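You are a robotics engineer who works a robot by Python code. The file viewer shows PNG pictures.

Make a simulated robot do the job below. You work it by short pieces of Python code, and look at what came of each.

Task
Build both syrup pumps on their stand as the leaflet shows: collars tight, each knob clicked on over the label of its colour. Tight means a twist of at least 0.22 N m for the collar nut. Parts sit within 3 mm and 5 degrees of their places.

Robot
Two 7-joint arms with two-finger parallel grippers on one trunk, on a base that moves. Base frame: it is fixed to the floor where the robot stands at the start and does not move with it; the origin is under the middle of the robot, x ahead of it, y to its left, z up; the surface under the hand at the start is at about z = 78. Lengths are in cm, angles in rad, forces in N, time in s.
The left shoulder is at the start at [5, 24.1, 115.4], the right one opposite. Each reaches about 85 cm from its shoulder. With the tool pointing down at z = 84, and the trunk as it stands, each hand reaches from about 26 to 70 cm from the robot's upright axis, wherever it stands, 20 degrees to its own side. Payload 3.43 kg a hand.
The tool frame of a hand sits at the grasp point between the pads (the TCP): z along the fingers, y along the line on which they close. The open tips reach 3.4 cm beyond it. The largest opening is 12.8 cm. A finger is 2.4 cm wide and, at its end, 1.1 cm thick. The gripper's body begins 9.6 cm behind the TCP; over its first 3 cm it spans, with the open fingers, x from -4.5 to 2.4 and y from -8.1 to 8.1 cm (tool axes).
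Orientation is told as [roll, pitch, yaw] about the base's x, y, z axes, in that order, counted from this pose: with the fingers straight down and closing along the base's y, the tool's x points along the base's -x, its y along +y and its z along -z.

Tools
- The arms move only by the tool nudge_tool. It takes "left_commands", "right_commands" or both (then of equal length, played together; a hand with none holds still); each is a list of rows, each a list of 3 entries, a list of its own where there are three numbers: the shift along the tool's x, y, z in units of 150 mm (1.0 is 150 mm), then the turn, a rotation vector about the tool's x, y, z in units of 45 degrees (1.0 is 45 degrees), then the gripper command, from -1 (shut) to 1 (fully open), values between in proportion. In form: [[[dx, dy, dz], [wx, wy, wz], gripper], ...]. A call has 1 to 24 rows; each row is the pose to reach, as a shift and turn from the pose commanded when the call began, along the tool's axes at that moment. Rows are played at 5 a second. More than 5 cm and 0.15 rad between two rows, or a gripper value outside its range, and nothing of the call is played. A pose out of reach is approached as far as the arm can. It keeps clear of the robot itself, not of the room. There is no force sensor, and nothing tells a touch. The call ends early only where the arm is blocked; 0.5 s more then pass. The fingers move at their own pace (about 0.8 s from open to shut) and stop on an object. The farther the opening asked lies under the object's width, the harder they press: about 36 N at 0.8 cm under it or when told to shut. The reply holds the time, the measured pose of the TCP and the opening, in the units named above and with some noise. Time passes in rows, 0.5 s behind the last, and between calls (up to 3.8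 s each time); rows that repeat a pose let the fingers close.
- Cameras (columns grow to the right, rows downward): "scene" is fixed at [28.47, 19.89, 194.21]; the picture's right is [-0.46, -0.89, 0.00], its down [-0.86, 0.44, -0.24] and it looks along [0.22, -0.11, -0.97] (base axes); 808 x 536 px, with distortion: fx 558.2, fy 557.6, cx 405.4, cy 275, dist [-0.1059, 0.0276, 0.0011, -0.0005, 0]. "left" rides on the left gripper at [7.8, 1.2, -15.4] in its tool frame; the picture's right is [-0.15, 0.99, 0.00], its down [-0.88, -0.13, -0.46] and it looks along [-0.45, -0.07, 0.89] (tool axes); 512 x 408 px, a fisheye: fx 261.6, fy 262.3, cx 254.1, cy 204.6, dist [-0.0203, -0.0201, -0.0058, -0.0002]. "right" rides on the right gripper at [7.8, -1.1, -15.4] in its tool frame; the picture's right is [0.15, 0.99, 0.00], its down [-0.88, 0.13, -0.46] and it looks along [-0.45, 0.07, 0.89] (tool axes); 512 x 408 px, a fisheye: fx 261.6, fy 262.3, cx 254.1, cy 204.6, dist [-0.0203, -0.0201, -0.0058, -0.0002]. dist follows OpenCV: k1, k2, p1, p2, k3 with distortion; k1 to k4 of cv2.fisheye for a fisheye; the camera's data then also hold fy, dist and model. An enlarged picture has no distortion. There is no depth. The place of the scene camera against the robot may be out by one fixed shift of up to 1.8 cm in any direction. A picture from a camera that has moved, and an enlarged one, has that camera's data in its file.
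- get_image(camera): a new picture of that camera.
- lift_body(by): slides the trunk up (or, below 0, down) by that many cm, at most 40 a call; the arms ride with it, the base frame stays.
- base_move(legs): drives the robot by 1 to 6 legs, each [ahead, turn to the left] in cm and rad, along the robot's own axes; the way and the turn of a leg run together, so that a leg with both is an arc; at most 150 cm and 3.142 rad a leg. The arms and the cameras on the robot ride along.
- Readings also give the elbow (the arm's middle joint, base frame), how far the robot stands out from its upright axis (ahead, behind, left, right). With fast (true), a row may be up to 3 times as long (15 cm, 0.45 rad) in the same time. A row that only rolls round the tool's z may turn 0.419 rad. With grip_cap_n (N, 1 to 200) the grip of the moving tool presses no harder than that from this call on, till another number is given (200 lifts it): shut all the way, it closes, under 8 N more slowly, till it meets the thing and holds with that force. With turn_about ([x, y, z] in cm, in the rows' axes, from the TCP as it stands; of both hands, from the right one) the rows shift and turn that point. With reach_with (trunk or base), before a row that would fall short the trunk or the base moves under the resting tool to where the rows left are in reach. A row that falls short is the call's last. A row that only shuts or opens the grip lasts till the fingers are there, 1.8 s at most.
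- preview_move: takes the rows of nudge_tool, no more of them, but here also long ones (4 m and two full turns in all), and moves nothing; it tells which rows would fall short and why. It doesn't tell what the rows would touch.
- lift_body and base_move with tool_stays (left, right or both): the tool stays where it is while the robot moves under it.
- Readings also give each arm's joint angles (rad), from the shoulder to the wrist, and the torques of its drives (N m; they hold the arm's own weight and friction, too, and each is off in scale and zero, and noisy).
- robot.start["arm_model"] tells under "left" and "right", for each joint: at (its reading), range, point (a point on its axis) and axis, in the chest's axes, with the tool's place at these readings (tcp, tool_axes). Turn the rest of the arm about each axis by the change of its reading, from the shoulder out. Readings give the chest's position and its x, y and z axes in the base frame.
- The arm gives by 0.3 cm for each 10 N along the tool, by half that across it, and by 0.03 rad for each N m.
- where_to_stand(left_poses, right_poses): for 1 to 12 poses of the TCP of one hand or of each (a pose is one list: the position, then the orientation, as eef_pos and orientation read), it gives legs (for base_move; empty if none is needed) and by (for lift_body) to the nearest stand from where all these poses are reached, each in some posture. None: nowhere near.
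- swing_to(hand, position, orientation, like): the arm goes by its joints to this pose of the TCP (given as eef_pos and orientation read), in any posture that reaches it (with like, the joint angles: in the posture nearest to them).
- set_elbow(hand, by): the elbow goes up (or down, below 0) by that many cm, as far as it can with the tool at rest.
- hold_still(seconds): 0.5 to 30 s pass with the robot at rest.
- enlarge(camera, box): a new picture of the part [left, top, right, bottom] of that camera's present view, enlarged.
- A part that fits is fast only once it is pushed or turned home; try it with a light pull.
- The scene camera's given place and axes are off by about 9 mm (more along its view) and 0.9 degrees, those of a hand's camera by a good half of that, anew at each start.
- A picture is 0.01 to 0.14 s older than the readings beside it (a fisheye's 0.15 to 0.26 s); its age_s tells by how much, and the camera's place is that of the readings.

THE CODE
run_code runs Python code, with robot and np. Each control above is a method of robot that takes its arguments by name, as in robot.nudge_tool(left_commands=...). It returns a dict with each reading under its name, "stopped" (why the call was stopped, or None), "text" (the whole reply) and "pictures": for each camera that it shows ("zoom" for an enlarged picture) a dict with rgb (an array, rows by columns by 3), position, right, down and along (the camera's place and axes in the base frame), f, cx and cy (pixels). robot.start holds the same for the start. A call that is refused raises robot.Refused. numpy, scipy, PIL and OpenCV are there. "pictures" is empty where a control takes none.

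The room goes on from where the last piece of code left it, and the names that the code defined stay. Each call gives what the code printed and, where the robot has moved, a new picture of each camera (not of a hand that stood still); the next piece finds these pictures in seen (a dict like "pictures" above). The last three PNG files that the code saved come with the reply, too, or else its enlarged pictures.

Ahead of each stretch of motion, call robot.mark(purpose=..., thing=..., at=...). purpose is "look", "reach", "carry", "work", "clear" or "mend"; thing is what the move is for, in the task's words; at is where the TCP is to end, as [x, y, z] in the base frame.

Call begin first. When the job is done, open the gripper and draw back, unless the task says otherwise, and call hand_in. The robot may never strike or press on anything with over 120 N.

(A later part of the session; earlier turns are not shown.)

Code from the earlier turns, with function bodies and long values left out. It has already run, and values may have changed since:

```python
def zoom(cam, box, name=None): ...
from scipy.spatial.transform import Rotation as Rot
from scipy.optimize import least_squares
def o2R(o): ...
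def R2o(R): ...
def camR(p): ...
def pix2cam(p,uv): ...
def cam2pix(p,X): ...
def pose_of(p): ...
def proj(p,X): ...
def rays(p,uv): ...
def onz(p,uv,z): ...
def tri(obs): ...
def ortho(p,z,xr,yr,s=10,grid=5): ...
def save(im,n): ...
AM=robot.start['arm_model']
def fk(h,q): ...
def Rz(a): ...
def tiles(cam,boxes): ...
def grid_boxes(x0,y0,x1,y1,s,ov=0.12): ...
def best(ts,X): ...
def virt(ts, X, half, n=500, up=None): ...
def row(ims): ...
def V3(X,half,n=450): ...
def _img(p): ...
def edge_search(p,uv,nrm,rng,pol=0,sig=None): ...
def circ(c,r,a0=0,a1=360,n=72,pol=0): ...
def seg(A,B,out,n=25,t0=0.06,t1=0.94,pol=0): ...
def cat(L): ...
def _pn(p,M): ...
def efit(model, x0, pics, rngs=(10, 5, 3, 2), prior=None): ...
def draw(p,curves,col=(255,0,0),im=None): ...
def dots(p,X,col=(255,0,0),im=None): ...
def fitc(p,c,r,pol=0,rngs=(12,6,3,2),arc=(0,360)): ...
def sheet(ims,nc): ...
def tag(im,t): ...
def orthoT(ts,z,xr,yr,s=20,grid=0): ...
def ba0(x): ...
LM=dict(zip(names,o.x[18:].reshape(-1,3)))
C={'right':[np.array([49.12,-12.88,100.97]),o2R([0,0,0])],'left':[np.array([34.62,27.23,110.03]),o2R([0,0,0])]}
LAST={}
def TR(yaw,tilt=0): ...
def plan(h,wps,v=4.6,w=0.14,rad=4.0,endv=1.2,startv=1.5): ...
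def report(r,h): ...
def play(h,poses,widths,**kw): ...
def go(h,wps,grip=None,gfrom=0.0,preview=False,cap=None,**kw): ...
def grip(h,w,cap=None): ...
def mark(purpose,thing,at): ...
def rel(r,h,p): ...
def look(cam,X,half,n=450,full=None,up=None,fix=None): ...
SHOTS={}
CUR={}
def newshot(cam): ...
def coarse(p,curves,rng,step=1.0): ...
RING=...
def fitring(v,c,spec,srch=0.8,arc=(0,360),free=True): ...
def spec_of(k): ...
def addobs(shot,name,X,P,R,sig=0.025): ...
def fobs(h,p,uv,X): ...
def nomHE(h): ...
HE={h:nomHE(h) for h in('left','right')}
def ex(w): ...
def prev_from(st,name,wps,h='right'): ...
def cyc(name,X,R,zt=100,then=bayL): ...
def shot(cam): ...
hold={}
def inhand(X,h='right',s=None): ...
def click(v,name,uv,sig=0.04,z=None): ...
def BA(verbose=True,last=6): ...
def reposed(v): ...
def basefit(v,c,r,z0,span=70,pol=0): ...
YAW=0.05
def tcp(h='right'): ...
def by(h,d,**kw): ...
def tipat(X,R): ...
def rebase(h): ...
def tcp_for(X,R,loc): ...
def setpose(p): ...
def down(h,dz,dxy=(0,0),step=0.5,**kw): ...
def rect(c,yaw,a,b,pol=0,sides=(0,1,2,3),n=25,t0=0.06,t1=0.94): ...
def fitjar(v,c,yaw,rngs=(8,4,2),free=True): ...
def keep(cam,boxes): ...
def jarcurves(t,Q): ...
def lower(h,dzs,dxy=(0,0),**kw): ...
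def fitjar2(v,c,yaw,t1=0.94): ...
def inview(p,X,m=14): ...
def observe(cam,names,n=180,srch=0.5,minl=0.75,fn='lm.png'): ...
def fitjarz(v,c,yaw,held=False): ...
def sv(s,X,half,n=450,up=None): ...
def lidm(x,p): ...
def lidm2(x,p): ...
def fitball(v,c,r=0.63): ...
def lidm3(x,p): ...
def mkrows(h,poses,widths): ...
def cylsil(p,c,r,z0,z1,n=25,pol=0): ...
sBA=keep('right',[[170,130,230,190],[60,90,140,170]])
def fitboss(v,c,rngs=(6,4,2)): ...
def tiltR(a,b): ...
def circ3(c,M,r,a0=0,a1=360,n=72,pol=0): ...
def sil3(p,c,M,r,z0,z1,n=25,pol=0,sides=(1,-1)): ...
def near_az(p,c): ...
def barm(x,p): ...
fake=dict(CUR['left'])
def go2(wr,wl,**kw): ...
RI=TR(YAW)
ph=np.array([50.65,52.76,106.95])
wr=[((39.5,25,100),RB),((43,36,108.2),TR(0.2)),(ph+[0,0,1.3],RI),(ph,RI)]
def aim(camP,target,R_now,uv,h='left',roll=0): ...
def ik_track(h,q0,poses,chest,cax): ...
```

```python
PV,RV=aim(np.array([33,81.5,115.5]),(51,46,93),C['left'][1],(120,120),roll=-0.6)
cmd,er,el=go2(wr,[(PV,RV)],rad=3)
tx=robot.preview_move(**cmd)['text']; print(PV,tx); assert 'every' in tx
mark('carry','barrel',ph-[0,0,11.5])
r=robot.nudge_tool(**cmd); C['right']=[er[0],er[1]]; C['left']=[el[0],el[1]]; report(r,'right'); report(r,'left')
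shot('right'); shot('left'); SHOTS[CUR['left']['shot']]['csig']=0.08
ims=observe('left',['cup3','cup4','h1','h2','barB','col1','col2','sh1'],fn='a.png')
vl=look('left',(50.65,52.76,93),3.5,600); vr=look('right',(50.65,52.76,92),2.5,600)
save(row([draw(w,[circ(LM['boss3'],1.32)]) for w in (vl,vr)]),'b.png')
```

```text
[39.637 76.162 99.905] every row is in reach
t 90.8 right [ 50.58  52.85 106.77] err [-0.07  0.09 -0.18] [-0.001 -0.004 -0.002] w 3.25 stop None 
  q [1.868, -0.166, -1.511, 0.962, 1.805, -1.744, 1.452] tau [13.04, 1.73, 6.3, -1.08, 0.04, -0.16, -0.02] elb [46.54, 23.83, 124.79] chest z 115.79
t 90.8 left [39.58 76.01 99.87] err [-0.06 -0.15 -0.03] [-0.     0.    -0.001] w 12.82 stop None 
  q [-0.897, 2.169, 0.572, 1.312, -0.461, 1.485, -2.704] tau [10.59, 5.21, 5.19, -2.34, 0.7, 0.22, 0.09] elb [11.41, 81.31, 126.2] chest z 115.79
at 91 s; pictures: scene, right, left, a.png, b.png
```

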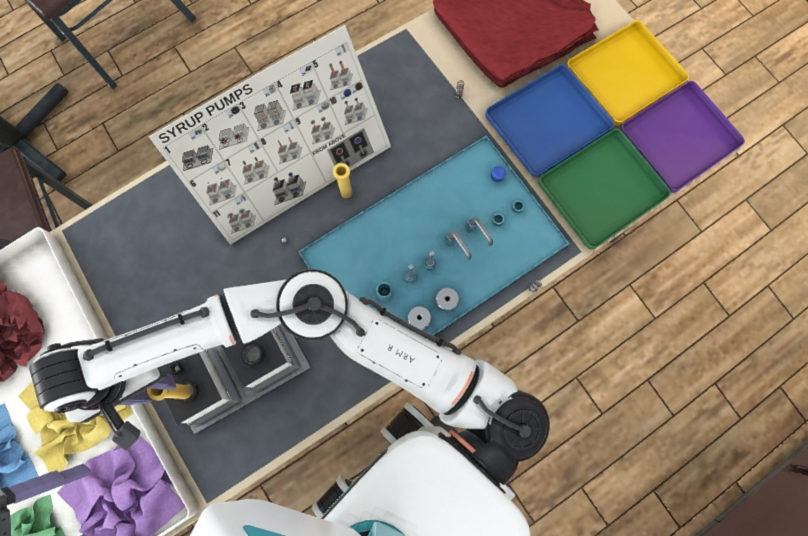

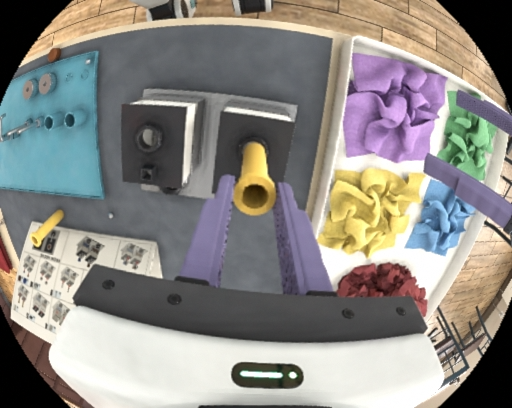

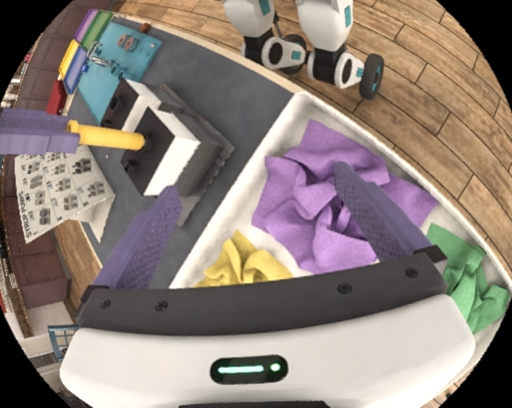

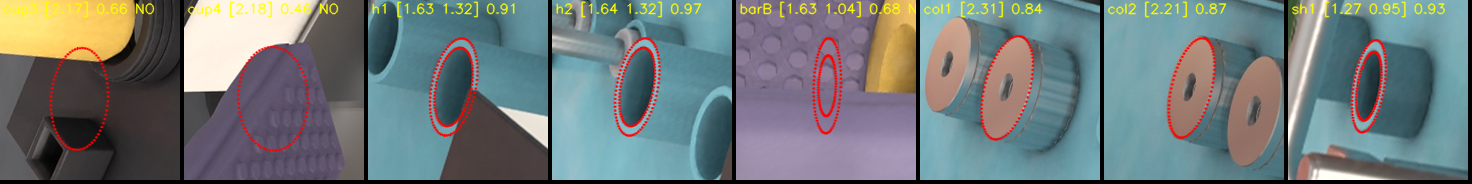

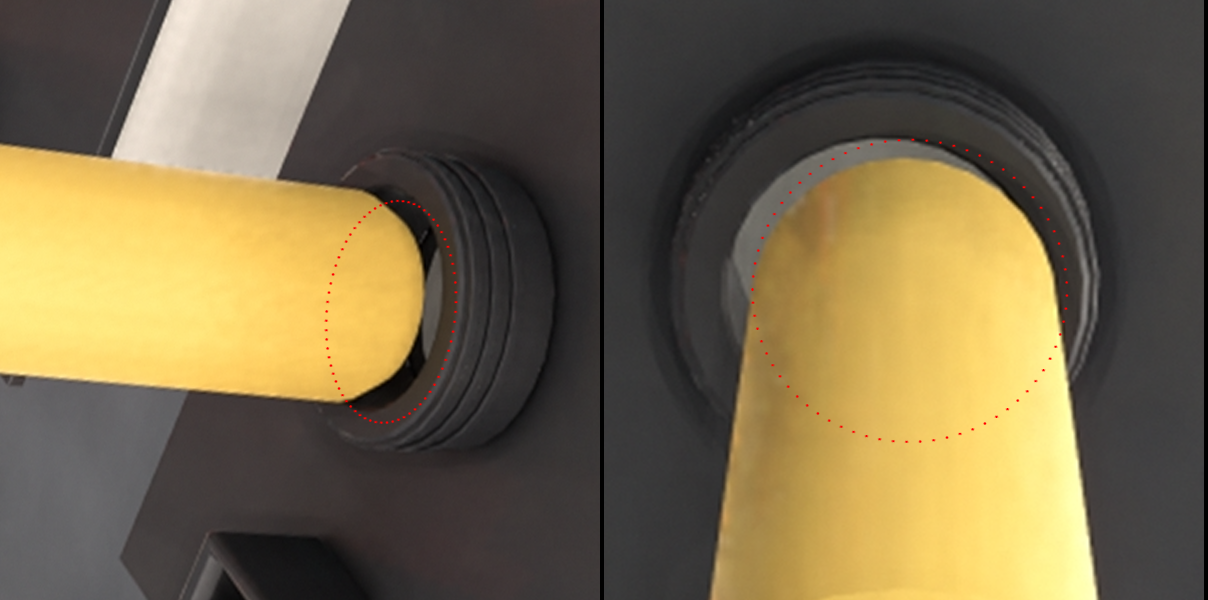

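```python
def anchor(v,model,off0=(0,0),rngs=(6,3,2)):
    # turn the view a little so that a known model fits; off0: rough pixel offset of the real thing from the model
    R0_=v['R'].copy(); x=np.array([off0[1]/v['f'],-off0[0]/v['f']])
    for rng in rngs:
        v['R']=R0_@ex([x[0],x[1],0]); M=cat(model(v)); uv,n,pol=_pn(v,M); s,b,ok=edge_search(v,uv,n,rng,pol); e=uv+s[:,None]*n
        def res(y):
            v['R']=R0_@ex([y[0],y[1],0]); return (((proj(v,M[0])-e)*n).sum(1))[ok]
        x=least_squares(res,x,loss='cauchy',f_scale=max(0.5,rng/5),x_scale=1e-4).x
    r=res(x); return (np.array([-x[1],x[0]])*v['f']).round(1),round(float((abs(r)<1).mean()),2)
I3=np.eye(3)
def bossm(c,arcs):
    def m(p):
        a=near_az(p,c); return [circ(c,1.33,a+a0,a+a1,40) for a0,a1 in arcs]+sil3(p,np.array(c),I3,1.8,-0.3,-0.2,6)
    return m
print(anchor(vr,bossm(LM['boss3'],[(-5,85)]),(-24,-2)),anchor(vl,bossm(LM['boss3'],[(-80,80)]),(-13,-13)))
t,Q=tcp(); top=t+Q@hold['bar']
def footm(x,p):
    c=x[:3]; M=tiltR(x[3],x[4]); a=near_az(p,c)
    return sil3(p,c,M,1.255,0.4,4.5,25,-1)+[circ3(c,M,1.255,a-70,a+70,40,-1)]
x,q=efit(footm,[50.65,52.9,92.5,0,0],[vr,vl],(20,10,5,2)); print(x,q,'offset',x[:3]-LM['boss3'],'top',top)
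save(row([draw(w,footm(x,w),(0,0,255),draw(w,bossm(LM['boss3'],[(-80,80)])(w))) for w in (vl,vr)]),'a.png')
```

```text
(array([-24.9,   0.1]), 0.83) (array([-14.2, -13.9]), 0.79)
[50.584 52.95  92.244  0.005 -0.   ] {'inl': 0.75, 'rms': 0.45, 'n': 171} offset [-0.061  0.147  0.494] top [ 50.672  52.777 104.218]
at 91 s; pictures: a.png
```

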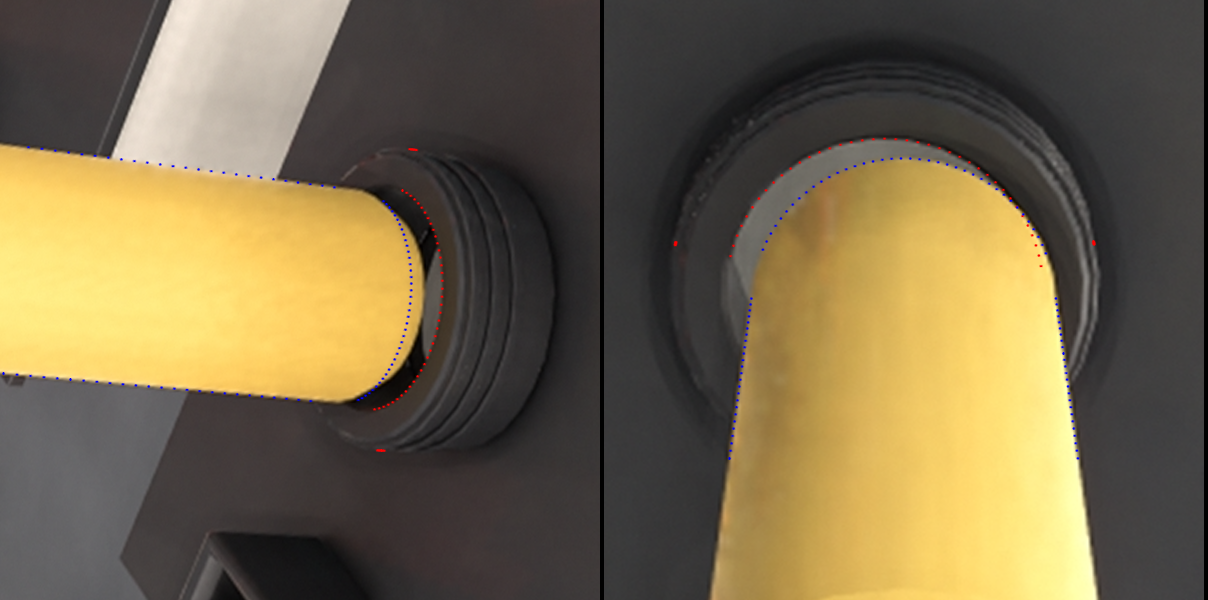

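```python
lower('right',[0.0,0.3,0.7,1.5,2.7,4.0],(0.06,-0.147))
shot('right'); shot('left')
vl=look('left',(50.65,52.76,96),6.5,600); vr=look('right',(50.65,52.76,96),4,600)
save(row([vl['rgb'],vr['rgb']]),'a.png')
```

```text
t 92.5 right [ 50.58  52.6  102.83] err [-0.13 -0.01 -0.12] [-0.001 -0.004 -0.002] w 3.25 stop None 
  q [1.812, -0.133, -1.562, 1.045, 1.785, -1.672, 1.485] tau [12.66, 1.33, 6.77, -0.98, -0.11, 0.05, -0.04] elb [47.47, 22.89, 123.03] chest z 115.67
at 92 s; pictures: scene, right, a.png
```

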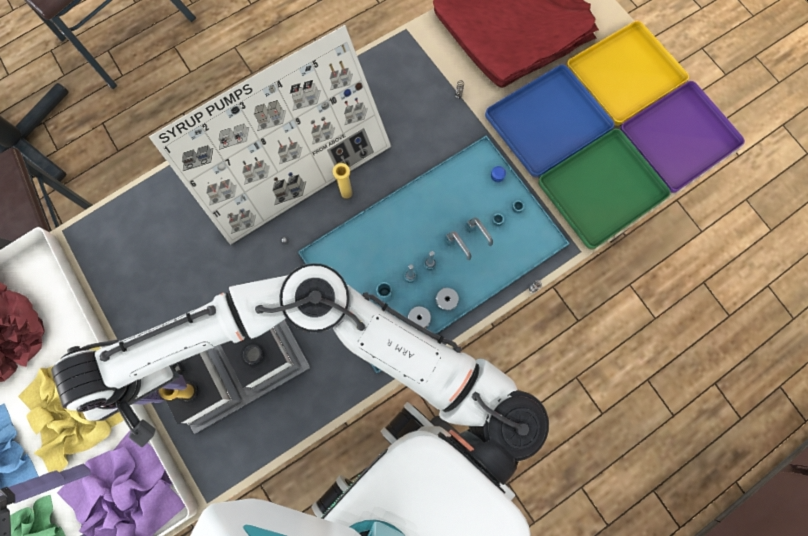

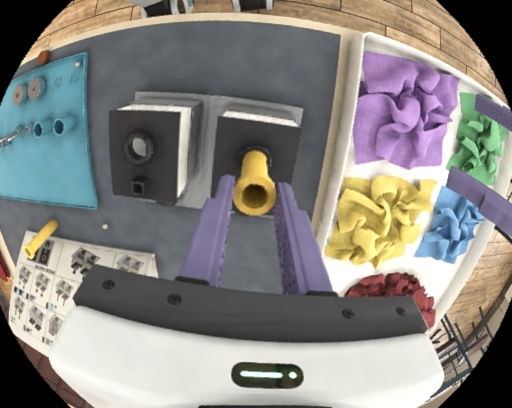

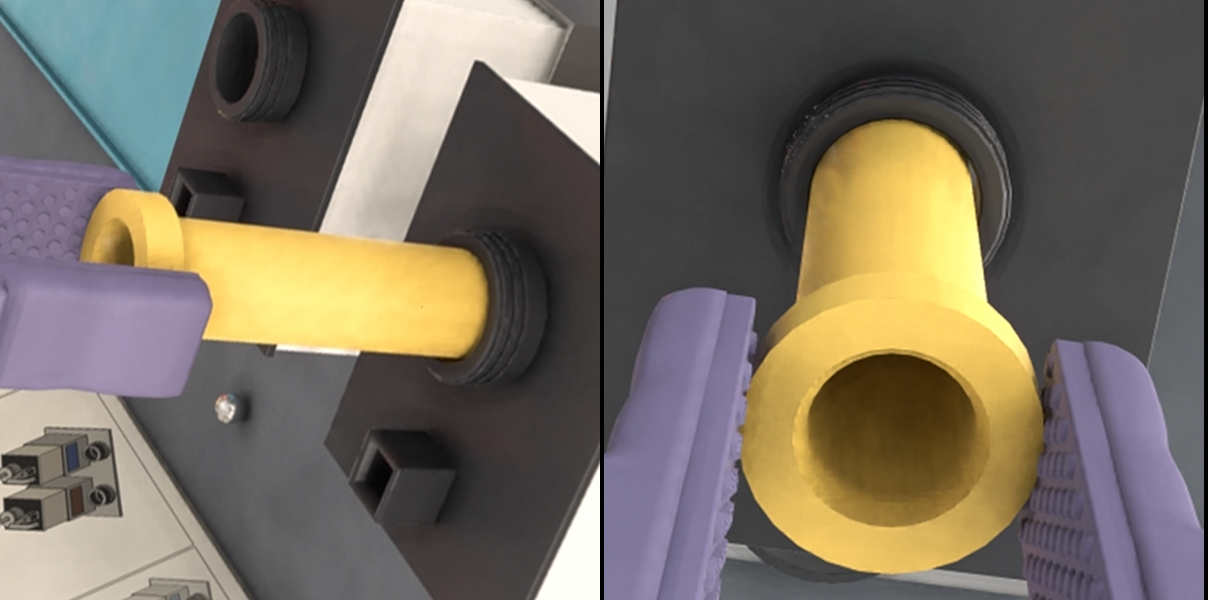

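```python
lower('right',[1.5,3.5,5.5,6.7,7.3,7.6],(0.0,0.04))
shot('right'); shot('left')
vl=look('left',(50.65,52.76,92),3,500,up=(0,0,1)); vr=look('right',(50.65,52.76,92.5),3,500)
save(row([vl['rgb'],vr['rgb']]),'a.png')
```

```text
t 93.9 right [50.63 52.58 95.42] err [-0.08 -0.07  0.07] [ 0.001 -0.005 -0.002] w 3.25 stop None 
  q [1.705, -0.117, -1.649, 1.108, 1.728, -1.546, 1.513] tau [11.16, 1.06, 5.89, 0.1, -0.24, 0.19, 0.08] elb [48.43, 22.55, 119.41] chest z 115.46
at 94 s; pictures: scene, right, a.png
```

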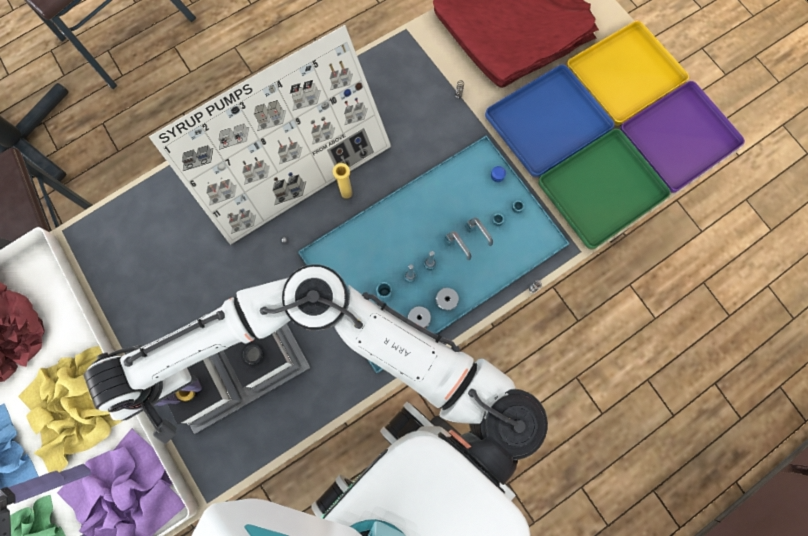

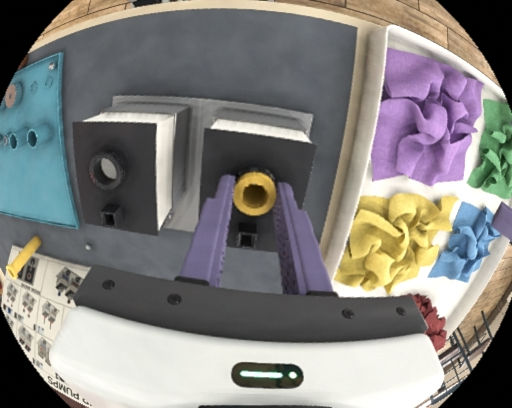

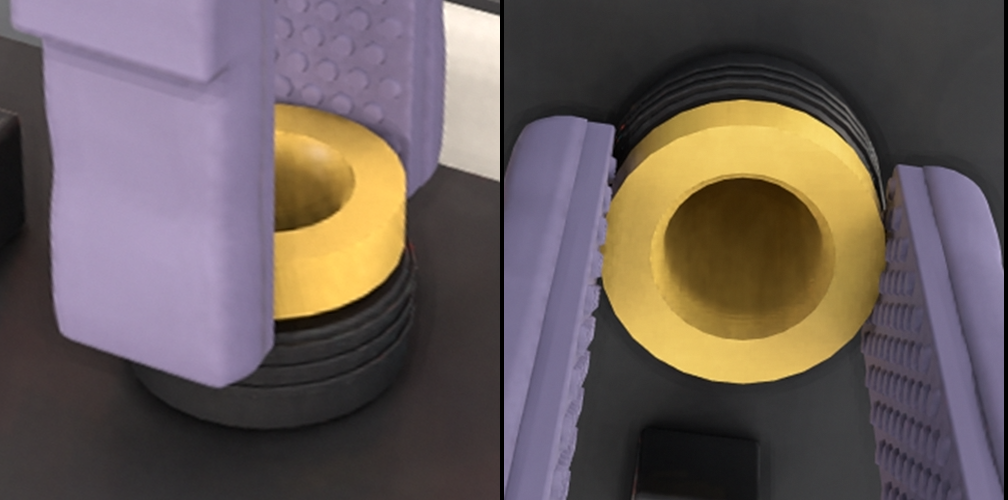

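```python
RB=TR(YAW); gb=np.array([LM['barB'][0],LM['barB'][1],92.7]); p=C['right'][0]
mark('clear','barrel',p+[0,0,4])
grip('right',5.4)
mark('reach','barrel',gb)
go('right',[(p+[0,0,4.5],None),(gb+[0,0,6],RB),(gb+[0,0,2.0],RB)],rad=3)
shot('right'); shot('scene'); shot('left')
LM['bar3']=np.array([50.63,52.72,92.52]); RING['bar']=[(1.7,-1)]
ims=observe('right',['h1','h2','sh1','cup3'],fn=None)+observe('scene',['bar3'],fn=None)
w=look('right',LM['barB'],2.5,300); xb,q,im=fitring(w,LM['barB'],[(1.7,-1)],0.4,(-90,90)); print(xb,q); ims.append(im); addobs(w['shot'],'barB',[xb[0],xb[1],LM['barB'][2]],*pose_of(CUR['right']))
w=look('left',LM['bar3'],2.5,300,up=(0,0,1)); ims.append(w['rgb'])
save(row(ims),'a.png'); BA(last=2); print(LM['barB'],inhand(LM['barB']))
```

```text
t 94.7 right [50.73 52.68 95.09] err [ 0.02  0.03 -0.26] [-0.001 -0.005 -0.002] w 5.37 stop None 
  q [1.702, -0.115, -1.651, 1.112, 1.724, -1.545, 1.515] tau [13.27, 0.18, 7.06, -0.41, -0.02, 0.07, 0.05] elb [48.5, 22.74, 119.44] chest z 115.45
t 98.3 right [77.06  8.51 94.7 ] err [-0.06 -0.07  0.  ] [-0.002 -0.002 -0.   ] w 5.37 stop None 
  q [1.655, 0.806, -1.649, 0.997, 1.627, -1.588, 0.482] tau [13.78, -0.06, 6.56, 0.39, -0.1, 0.03, 0.08] elb [50.25, -5.03, 117.46] chest z 115.84
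[77.19   8.573  1.711] {'inl': 0.94, 'rms': 0.23, 'n': 36}
HE l [ 0.493 -0.202 -0.328 -0.006  0.006  0.002] r [ 1.044 -0.161 -0.446 -0.005 -0.001 -0.   ] sd [0.027 0.017 0.05 ] fing [1.17  3.398 0.067]
off {('left', 1): [0.048, -0.054, -0.031, -0.0], ('right', 1): [-0.006, -0.014, -0.004, 0.0]}
  38 left true-read [ 0.091  0.089 -0.033  0.001  0.001  0.   ] true-cmd [ 0.03 -0.06 -0.07]
  43 right true-read [ 0.019  0.051 -0.023 -0.     0.     0.   ] true-cmd [-0.04 -0.01 -0.02]
worst [(13, 'cup3', 0.04), (6, 'oRFR', 0.08), (13, 'oRFR', 0.08), (0, 'boss2', 0.04), (5, 'barB', 0.04), (6, 'oRNL', 0.07)] median 0.016
[77.123  8.569 90.072] [-0.036  0.016  4.605]
at 98 s; pictures: scene, right, a.png
```

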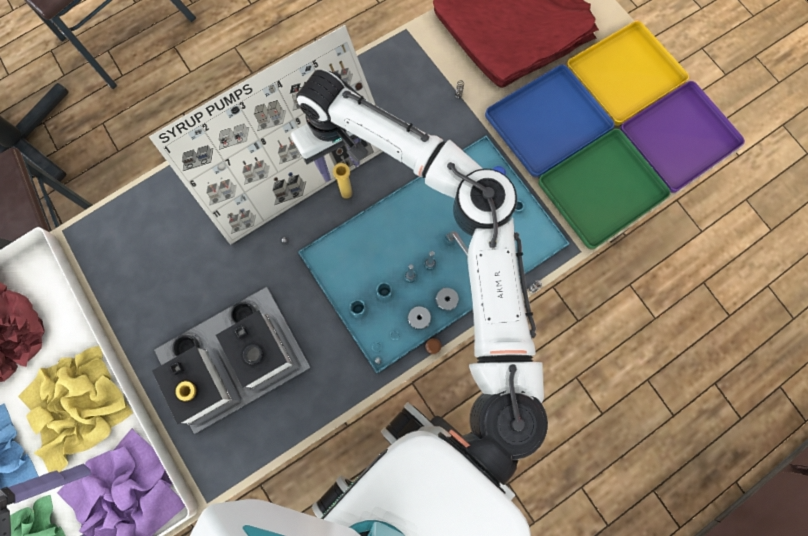

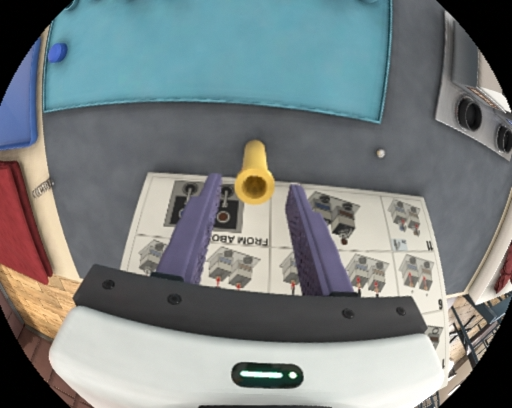

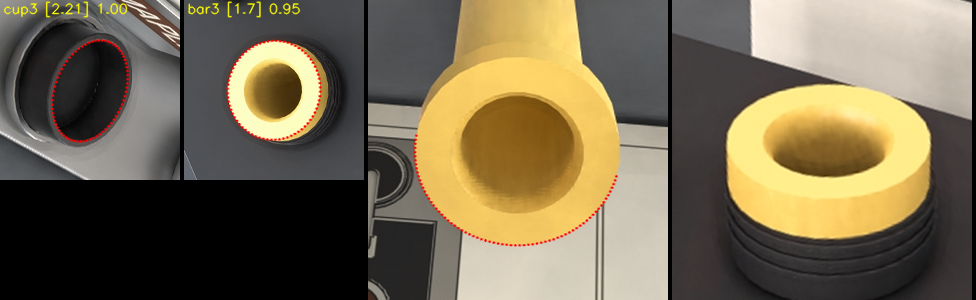

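```python
w=look('right',(58.2,45,82),10,600,up=(0,0,1)); save(w['rgb'],'c.png')
sBB=keep('right',[[20,165,75,215],[365,138,398,170],[35,35,85,70]])
go('right',[(gb+[0.04,0.01,0],RB)])
grip('right',0,cap=30)
ph=np.array([51.29,39.0,107.15]); p=C['right'][0]
mark('carry','barrel',ph-[0,0,11.8])
go('right',[(p+[0,0,6],RB),((60,28,108.5),RI),(ph+[0,0,1.3],RI),(ph,RI)],rad=4)
shot('right'); shot('left')
B4=np.array([51.27,39.08,91.75])
vl=look('left',B4+[0,0,1.2],3.5,600); vr=look('right',B4+[0,0,0.3],2.5,600)
save(row([draw(w,[circ(B4,1.32)]) for w in (vl,vr)]),'b.png')
```

```text
t 99.0 right [77.13  8.64 92.68] err [-0.03  0.05 -0.02] [-0.002 -0.002 -0.   ] w 5.37 stop None 
  q [1.616, 0.806, -1.648, 0.998, 1.618, -1.552, 0.483] tau [13.44, -0.89, 6.89, -0.22, -0.17, 0.18, 0.04] elb [50.12, -4.97, 116.83] chest z 115.84
t 100.3 right [77.13  8.65 92.67] err [-0.03  0.06 -0.03] [-0.002 -0.002 -0.   ] w 3.16 stop None 
  q [1.616, 0.805, -1.648, 0.997, 1.618, -1.552, 0.483] tau [13.57, -0.42, 6.82, 0.41, -0.06, 0.02, 0.08] elb [50.12, -4.97, 116.83] chest z 115.84
t 103.3 right [ 51.33  39.08 106.97] err [ 0.04  0.08 -0.18] [-0.002 -0.002 -0.002] w 3.16 stop None 
  q [1.918, 0.318, -1.548, 1.569, 1.902, -1.703, 1.573] tau [11.93, 0.99, 7.77, -1.38, -0.13, 0.14, -0.02] elb [50.9, 9.09, 126.31] chest z 115.8
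at 103 s; pictures: scene, right, c.png, b.png
```

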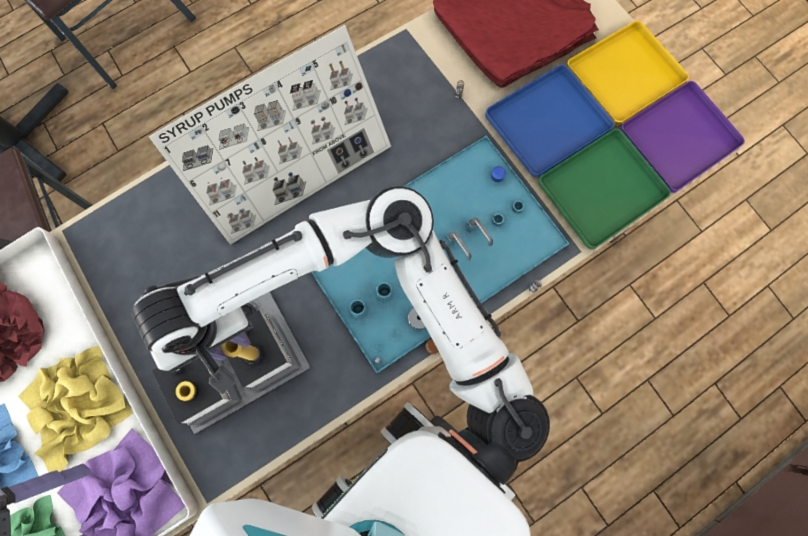

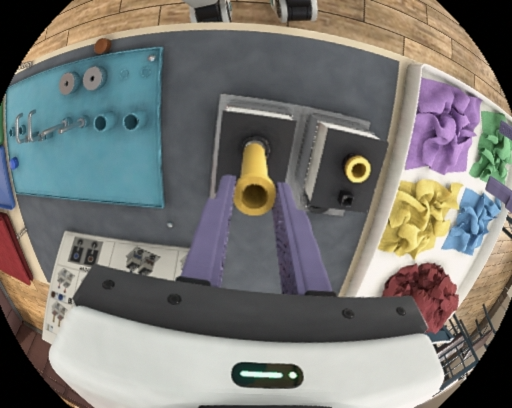

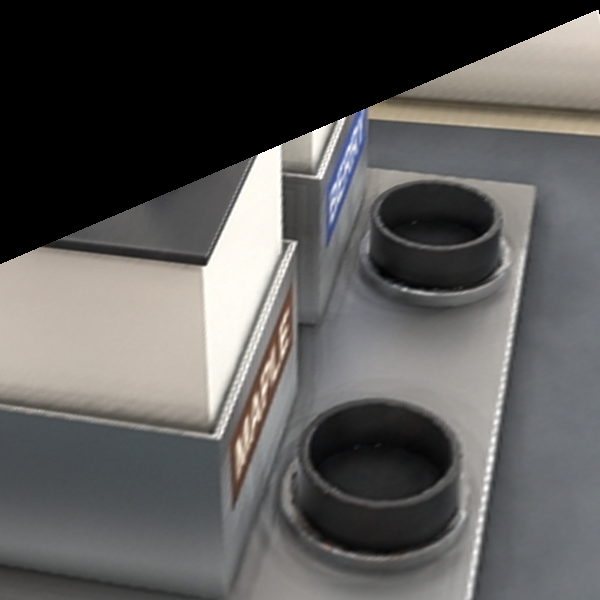

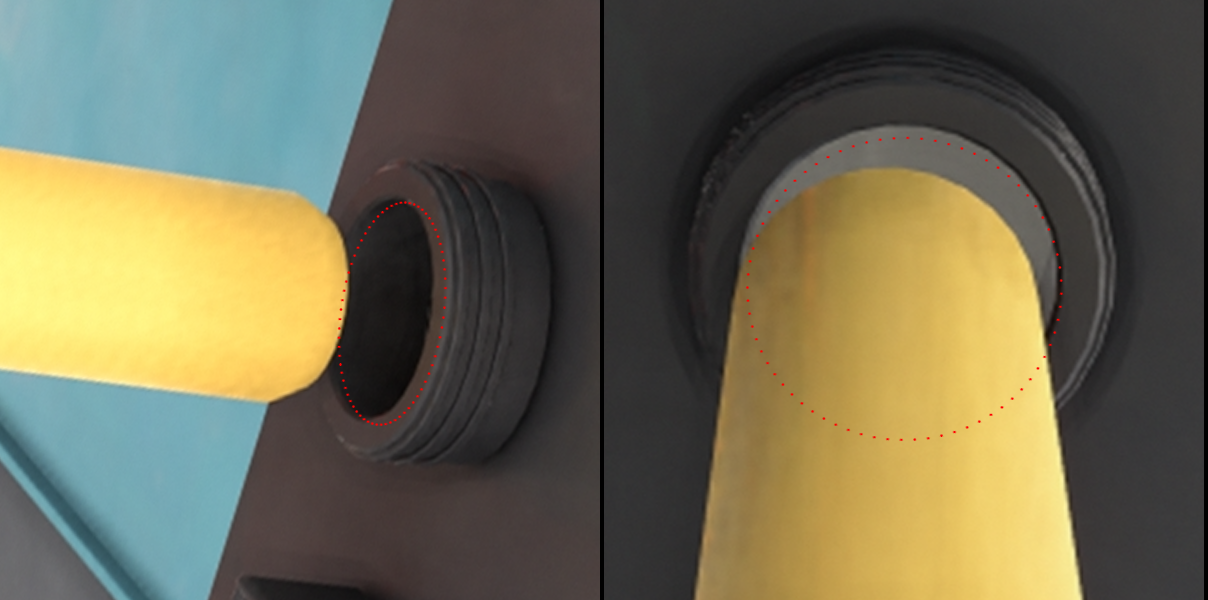

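```python
print(anchor(vr,bossm(B4,[(-80,80)]),(-3,-12)),anchor(vl,bossm(B4,[(-80,80)]),(-11,-3)))
def footm(x,p):
    c=x[:3]; M=tiltR(x[3],x[4]); a=near_az(p,c)
    steep=abs(pose_of(p)[0][2]-c[2])/np.linalg.norm(pose_of(p)[0]-c)>0.8
    return sil3(p,c,M,1.255,0.4,3.3,25,-1)+([circ3(c,M,1.255,a-70,a+70,40,-1)] if steep else [circ3(c-M@[0,0,x[5]],M,1.05,a-40,a+40,30,-1)])
x,q=efit(footm,[51.25,39.0,92.9,0,0,0.3],[vr,vl],(25,12,5,2),prior=lambda y:np.array([(y[5]-0.3)*20])); print(x,q,'offset',x[:3]-B4)
vt=look('left',(51.28,39.05,103.5),3.5,600,up=(0,0,1))
save(row([draw(w,footm(x,w),(0,0,255),draw(w,bossm(B4,[(-80,80)])(w))) for w in (vl,vr)]),'a.png'); save(vt['rgb'],'b.png')
```

```text
(array([ -4.3, -10.9]), 0.71) (array([-12.3,  -6. ]), 0.82)
[51.352 38.975 92.631 -0.006  0.002 -0.018] {'inl': 0.82, 'rms': 0.38, 'n': 159} offset [ 0.082 -0.105  0.881]
at 103 s; pictures: a.png, b.png
```

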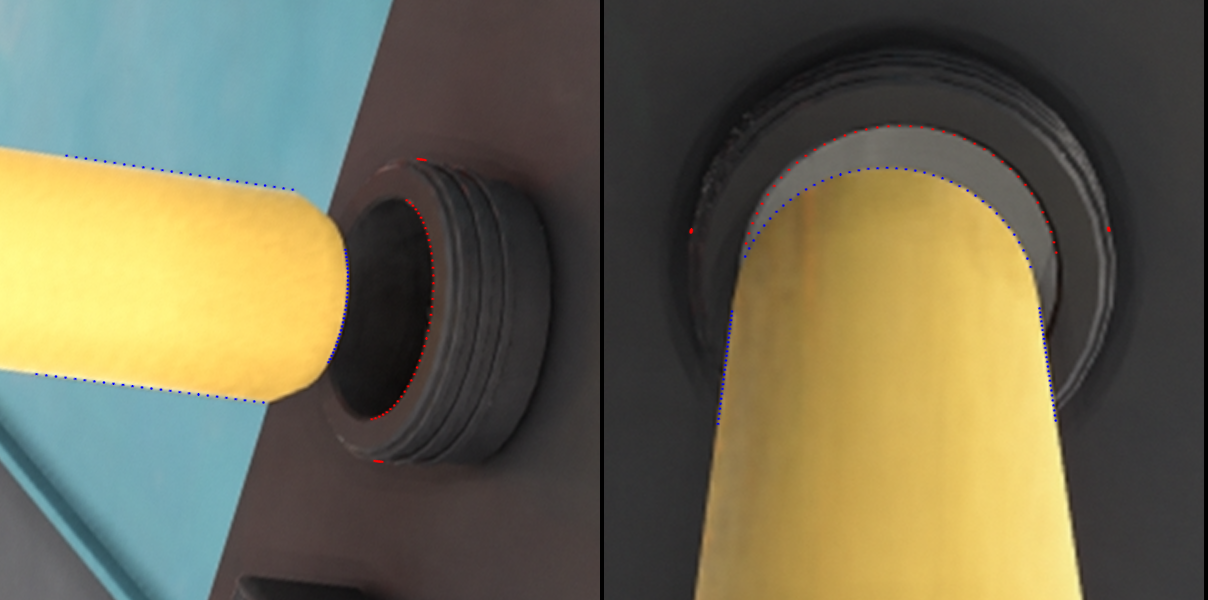

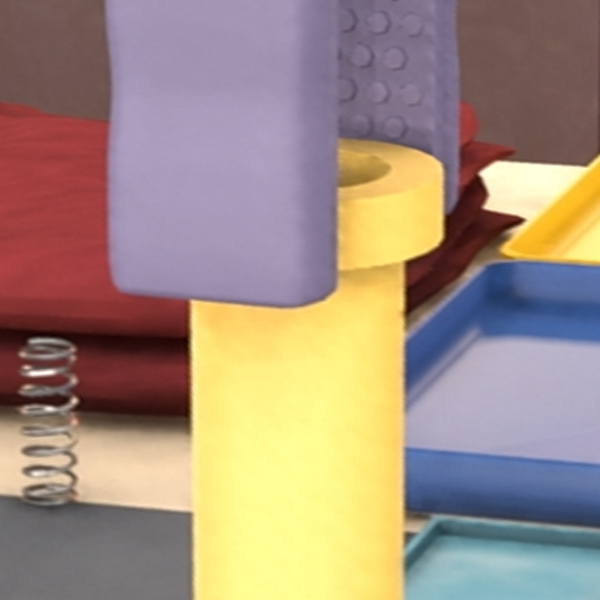

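```python
p=C['right'][0]+[-0.08,0.10,0]; R_=C['right'][1]
dz=[0.2,0.6,1.0,1.8,3.2,5.5,8,10,11.1,11.6,11.85]
play('right',[(p+[0,-0.05*d/11.85,-d],R_,0) for d in dz],[0]*len(dz))
shot('right'); shot('left')
vl=look('left',B4+[0,0,0.3],3,500,up=(0,0,1)); vr=look('right',B4+[0,0,0.7],3,500)
save(row([vl['rgb'],vr['rgb']]),'a.png')
ims=[]
for s in (sBA,):
    w=sv(s,(40.85,19.1,79.05),2.5,500); xb,q,im=fitball(w,(40.85,19.1,79.05),0.65); print(xb,q); ims.append(im)
w=look('right',(40.85,19.1,79.05),2.5,500); xb2,q,im=fitball(w,(40.85,19.1,79.05),0.65); print(xb2,q); ims.append(im)
w=sv(0,(40.85,19.1,79.05),2.5,500); xb3,q,im=fitball(w,(40.85,19.1,79.05),0.65); print(xb3,q); ims.append(im)
save(row(ims),'b.png')
print(LM['trayNL'],LM['trayFL'],LM['trayNR'],LM['ballB'])
```

```text
t 105.8 right [51.1  39.14 95.5 ] err [-0.11  0.09  0.2 ] [-0.001 -0.002 -0.   ] w 3.16 stop None 
  q [1.737, 0.344, -1.674, 1.688, 1.719, -1.508, 1.627] tau [11.06, 0.15, 7.18, -0.32, -0.07, 0.23, 0.01] elb [52.12, 9.36, 120.46] chest z 115.8
[40.927 19.088  0.676] {'inl': 0.98, 'rms': 0.33, 'n': 60}
[40.97  19.118  0.637] {'inl': 0.53, 'rms': 0.51, 'n': 59}
[40.933 19.107  0.663] {'inl': 0.82, 'rms': 0.52, 'n': 60}
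[38.826 20.589 78.838] [69.547 23.814 78.914] [ 44.112 -29.09   79.029] [73.444 25.399 78.468]
at 106 s; pictures: scene, right, a.png, b.png
```

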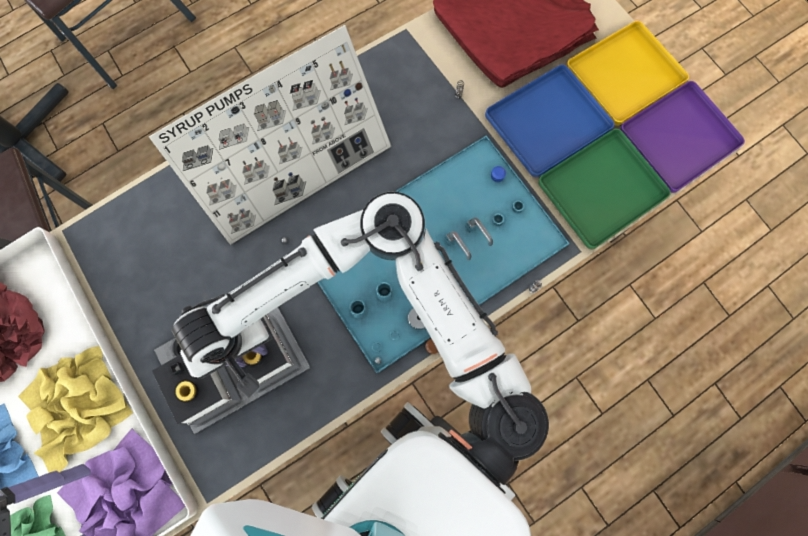

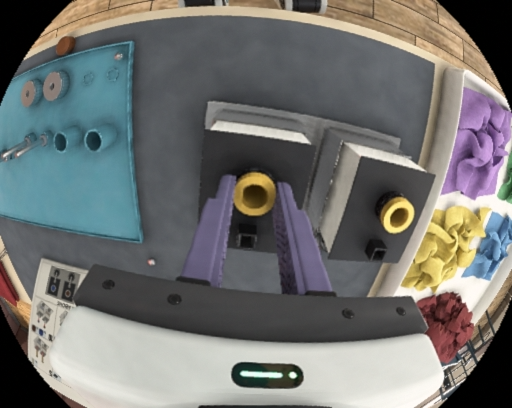

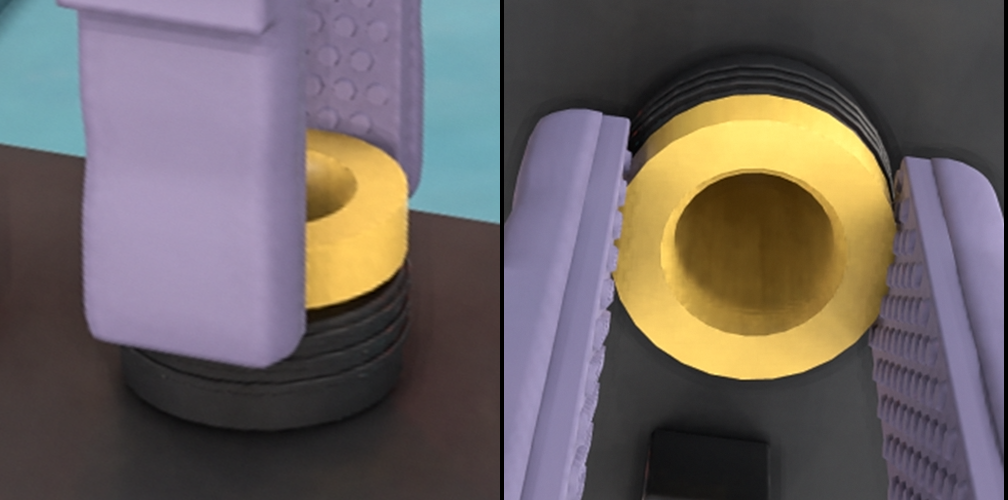

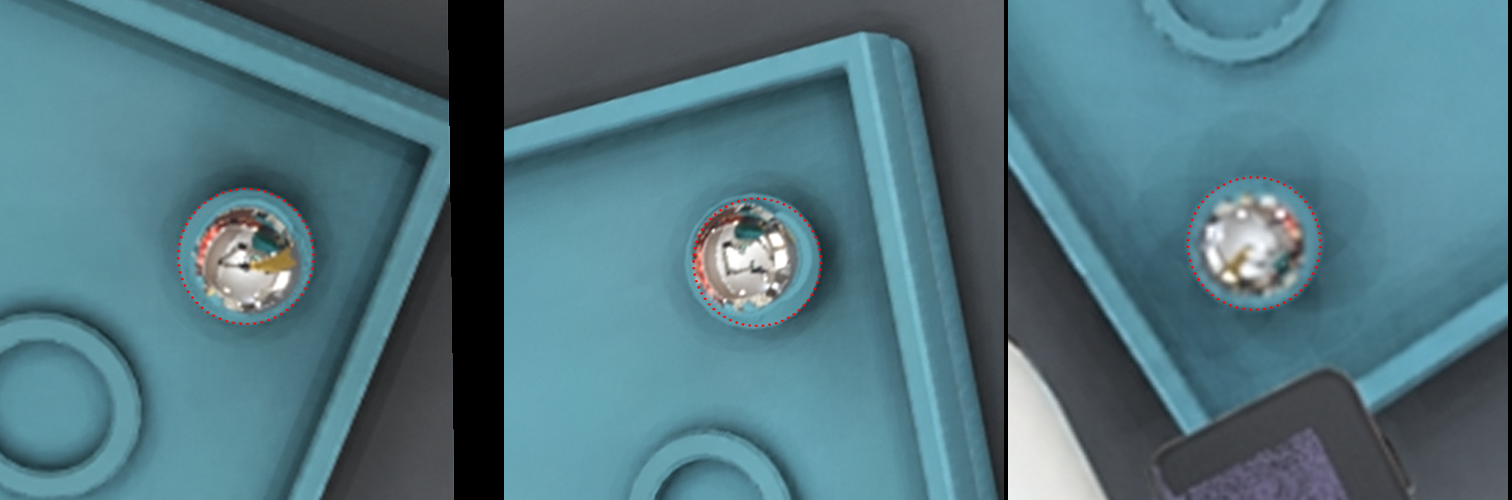

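```python
w1=sv(sBA,(40.85,19.1,79.05),2.5,500); w2=look('right',(40.85,19.1,79.05),2.5,500)
print('inner top corner',tri([(w1,(431,150)),(w2,(344,68))]),'floor corner',tri([(w1,(410,166)),(w2,(347,72))]))
print('wall',onz(w1,[(431,150),(290,499),(80,0)],78.95))
BA_=np.array([40.93,19.10,79.06]); TY=0.105
RA=Rz(TY)@Rot.from_euler('y',0.12).as_matrix()@TR(np.pi/2); print(RA[:,2])
ga=BA_+Rz(TY)@[0.05,-0.3,0]-(3.4-0.33)*RA[:,2]
p=C['right'][0]
wps=[(p+[0,0,3.5],None),((44,24,97),TR(1.0)),(ga+[0,0,7],RA),(ga+[0,0,1.6],RA)]
chk=wps+[(ga,RA),(ga+[0,0,16],RA),((50.6,52.8,98),TR(YAW))]
print(robot.preview_move(right_commands=mkrows('right',[(np.array(a),C['right'][1] if R is None else R,0) for a,R in chk],[2.2]*len(chk)))['text'])
```

```text
inner top corner (array([39.137, 20.204, 78.767]), [0.009, 0.009]) floor corner (array([39.277, 20.161, 78.773]), [0.11, 0.11])
wall [[39.082 20.201 78.95 ]
 [43.028 20.674 78.95 ]
 [39.436 16.443 78.95 ]]
[-0.119 -0.013 -0.993]
every row is in reach
at 106 s; pictures: scene, 515_zoom.png
```

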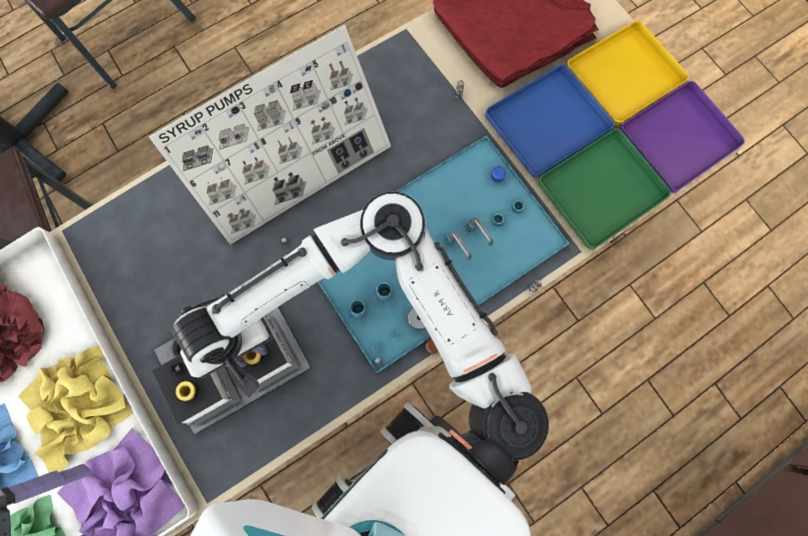

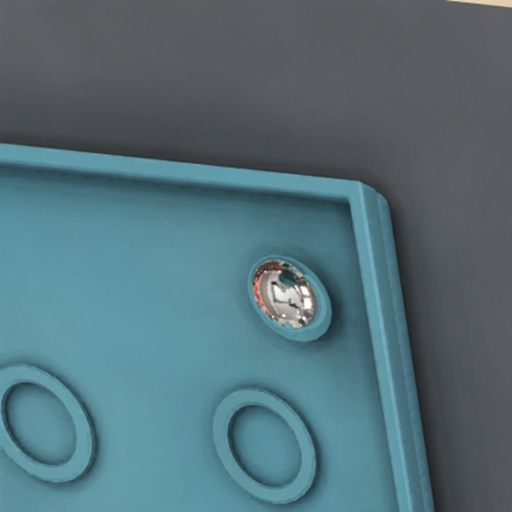

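```python
RA=Rz(TY)@Rot.from_euler('y',0.06).as_matrix()@TR(np.pi/2)
def ballgrasp(c): return np.array(c)+Rz(TY)@[0.0,-0.2,0]-(3.4-0.29)*RA[:,2]
ga=ballgrasp(BA_)
mark('clear','barrel',p+[0,0,3.5])
grip('right',5.0)
mark('reach','ball',ga)
go('right',[(p+[0,0,3.5],None),((43.5,24,96.5),TR(1.0)),(ga+[0,0,7],RA),(ga+[0,0,1.7],RA)],grip=2.0,gfrom=1.3,rad=3,w=0.146)
shot('right'); shot('scene'); shot('left'); LM['bar4']=np.array([51.27,39.08,92.52])
ims=observe('right',['r1','r2','col1','h2','h1'],fn=None)+observe('scene',['bar3','bar4'],fn=None)+observe('left',['col1','col2'],fn=None)
for k in('bar3','bar4'):
    w=look('left',LM[k],2.6,250,up=(0,0,1)); a=near_az(w,LM[k]); xb,q,im=fitring(w,LM[k],[(1.7,0),(1.07,0)],0.25,(a+90,a+270),free=False); print(k,xb,q); ims.append(im); addobs(w['shot'],k,[xb[0],xb[1],LM[k][2]],*pose_of(CUR['left']))
save(sheet(ims,6),'a.png'); BA(last=2); print(LM['bar3'],LM['bar4'],LM['r1'])
w=look('right',BA_,2.6,600); xb,q,im=fitball(w,BA_,0.67); print(xb,q,inhand([xb[0],xb[1],79.06])); save(im,'b.png')
```

```text
t 106.5 right [51.17 39.1  95.1 ] err [-0.04  0.05 -0.2 ] [-0.001 -0.002 -0.   ] w 5.04 stop None 
  q [1.735, 0.344, -1.676, 1.691, 1.716, -1.504, 1.628] tau [12.38, -0.29, 7.88, -0.19, -0.11, 0.0, 0.03] elb [52.37, 9.12, 120.51] chest z 115.79
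t 109.9 right [40.95 18.87 83.74] err [-0.19 -0.05 -0.12] [-0.006 -0.001  0.003] w 1.95 stop None 
  q [1.447, 0.988, -1.82, 2.412, 1.318, -1.388, 0.115] tau [7.41, 0.98, 5.87, 2.49, -0.02, 0.05, 0.04] elb [47.17, -9.96, 113.23] chest z 116.11
bar3 [50.728 52.39   1.7    1.07 ] {'inl': 0.93, 'rms': 0.41, 'n': 142}
bar4 [51.279 38.677  1.7    1.07 ] {'inl': 0.89, 'rms': 0.41, 'n': 134}
HE l [ 0.486 -0.204 -0.307 -0.006  0.006  0.002] r [ 1.036 -0.159 -0.426 -0.005 -0.001 -0.001] sd [0.026 0.017 0.049] fing [1.169 3.399 0.062]
off {('left', 1): [0.034, -0.068, -0.034, 0.0], ('right', 1): [-0.017, -0.018, -0.01, 0.0]}
  50 right true-read [ 0.086  0.031  0.105  0.     0.    -0.   ] true-cmd [-0.1  -0.02 -0.02]
  52 left true-read [ 0.074  0.063  0.01   0.    -0.    -0.   ] true-cmd [ 0.02 -0.08 -0.03]
worst [(6, 'oRFR', 0.08), (13, 'cup3', 0.04), (13, 'oRFR', 0.08), (0, 'boss2', 0.04), (5, 'barB', 0.04), (6, 'oRNL', 0.06)] median 0.015
[50.573 52.655 92.728] [51.127 39.06  92.708] [43.572 18.003 78.568]
[40.926 19.123  0.673] {'inl': 0.9, 'rms': 0.38, 'n': 60} [-0.261 -0.203  4.78 ]
at 110 s; pictures: scene, right, a.png, b.png
```

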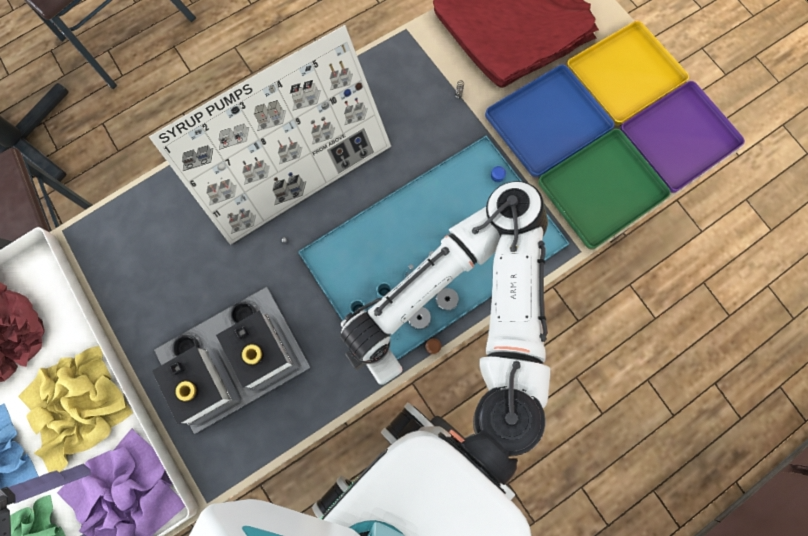

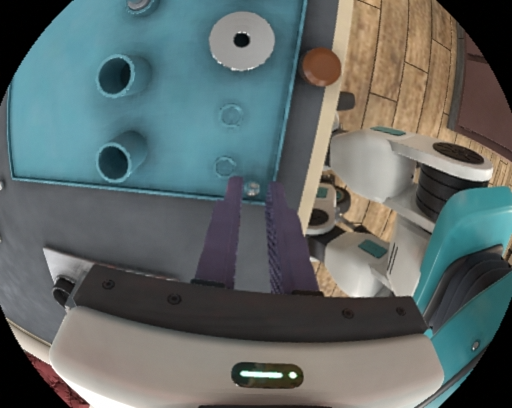

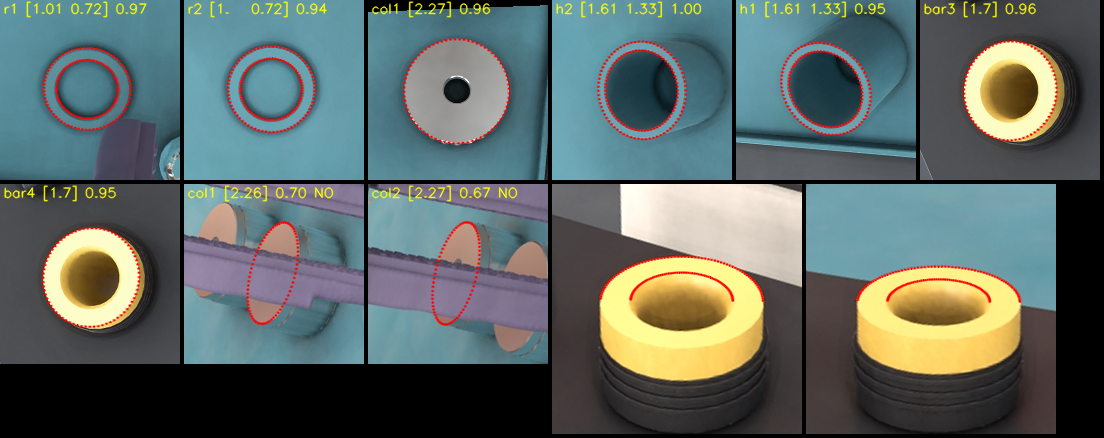

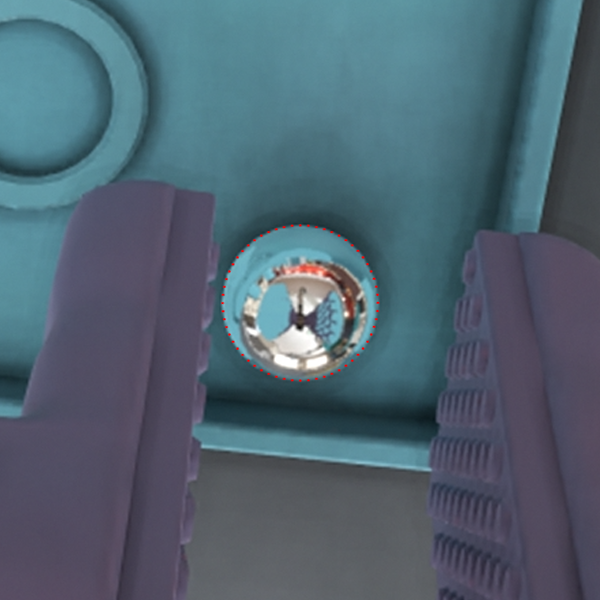

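```python
t,Q=tcp(); d=ballgrasp([xb[0],xb[1],79.06])-t; print(d)
lower('right',[0.8,1.4,-d[2]],d[:2])
grip('right',0,cap=15)
shot('right'); t,Q=tcp()
w=look('right',t+Q@[-0.2,0,3.1],2.2,500); xb,q,im=fitball(w,(40.93,19.12,79.06),0.67); print(xb,q); hold['ball']=inhand([xb[0],xb[1],79.06]); print(hold['ball']); save(im,'b.png')
```

```text
[ 0.097  0.042 -1.681]
t 110.8 right [41.17 18.91 82.38] err [-0.06 -0.05  0.2 ] [-0.005  0.     0.   ] w 1.96 stop None 
  q [1.414, 0.981, -1.84, 2.388, 1.274, -1.365, 0.108] tau [5.99, 0.47, 4.54, 1.76, -0.15, 0.4, -0.07] elb [47.42, -9.7, 112.59] chest z 116.12
t 112.2 right [41.04 18.91 82.33] err [-0.19 -0.05  0.15] [-0.004  0.007  0.005] w 1.21 stop None 
  q [1.412, 0.981, -1.838, 2.386, 1.285, -1.365, 0.101] tau [7.79, -0.03, 5.22, 1.07, -1.41, 0.3, 0.04] elb [47.42, -9.7, 112.59] chest z 116.19
[40.981 19.132  0.672] {'inl': 0.85, 'rms': 0.36, 'n': 53}
[-0.211 -0.019  3.158]
at 112 s; pictures: scene, right, b.png
```

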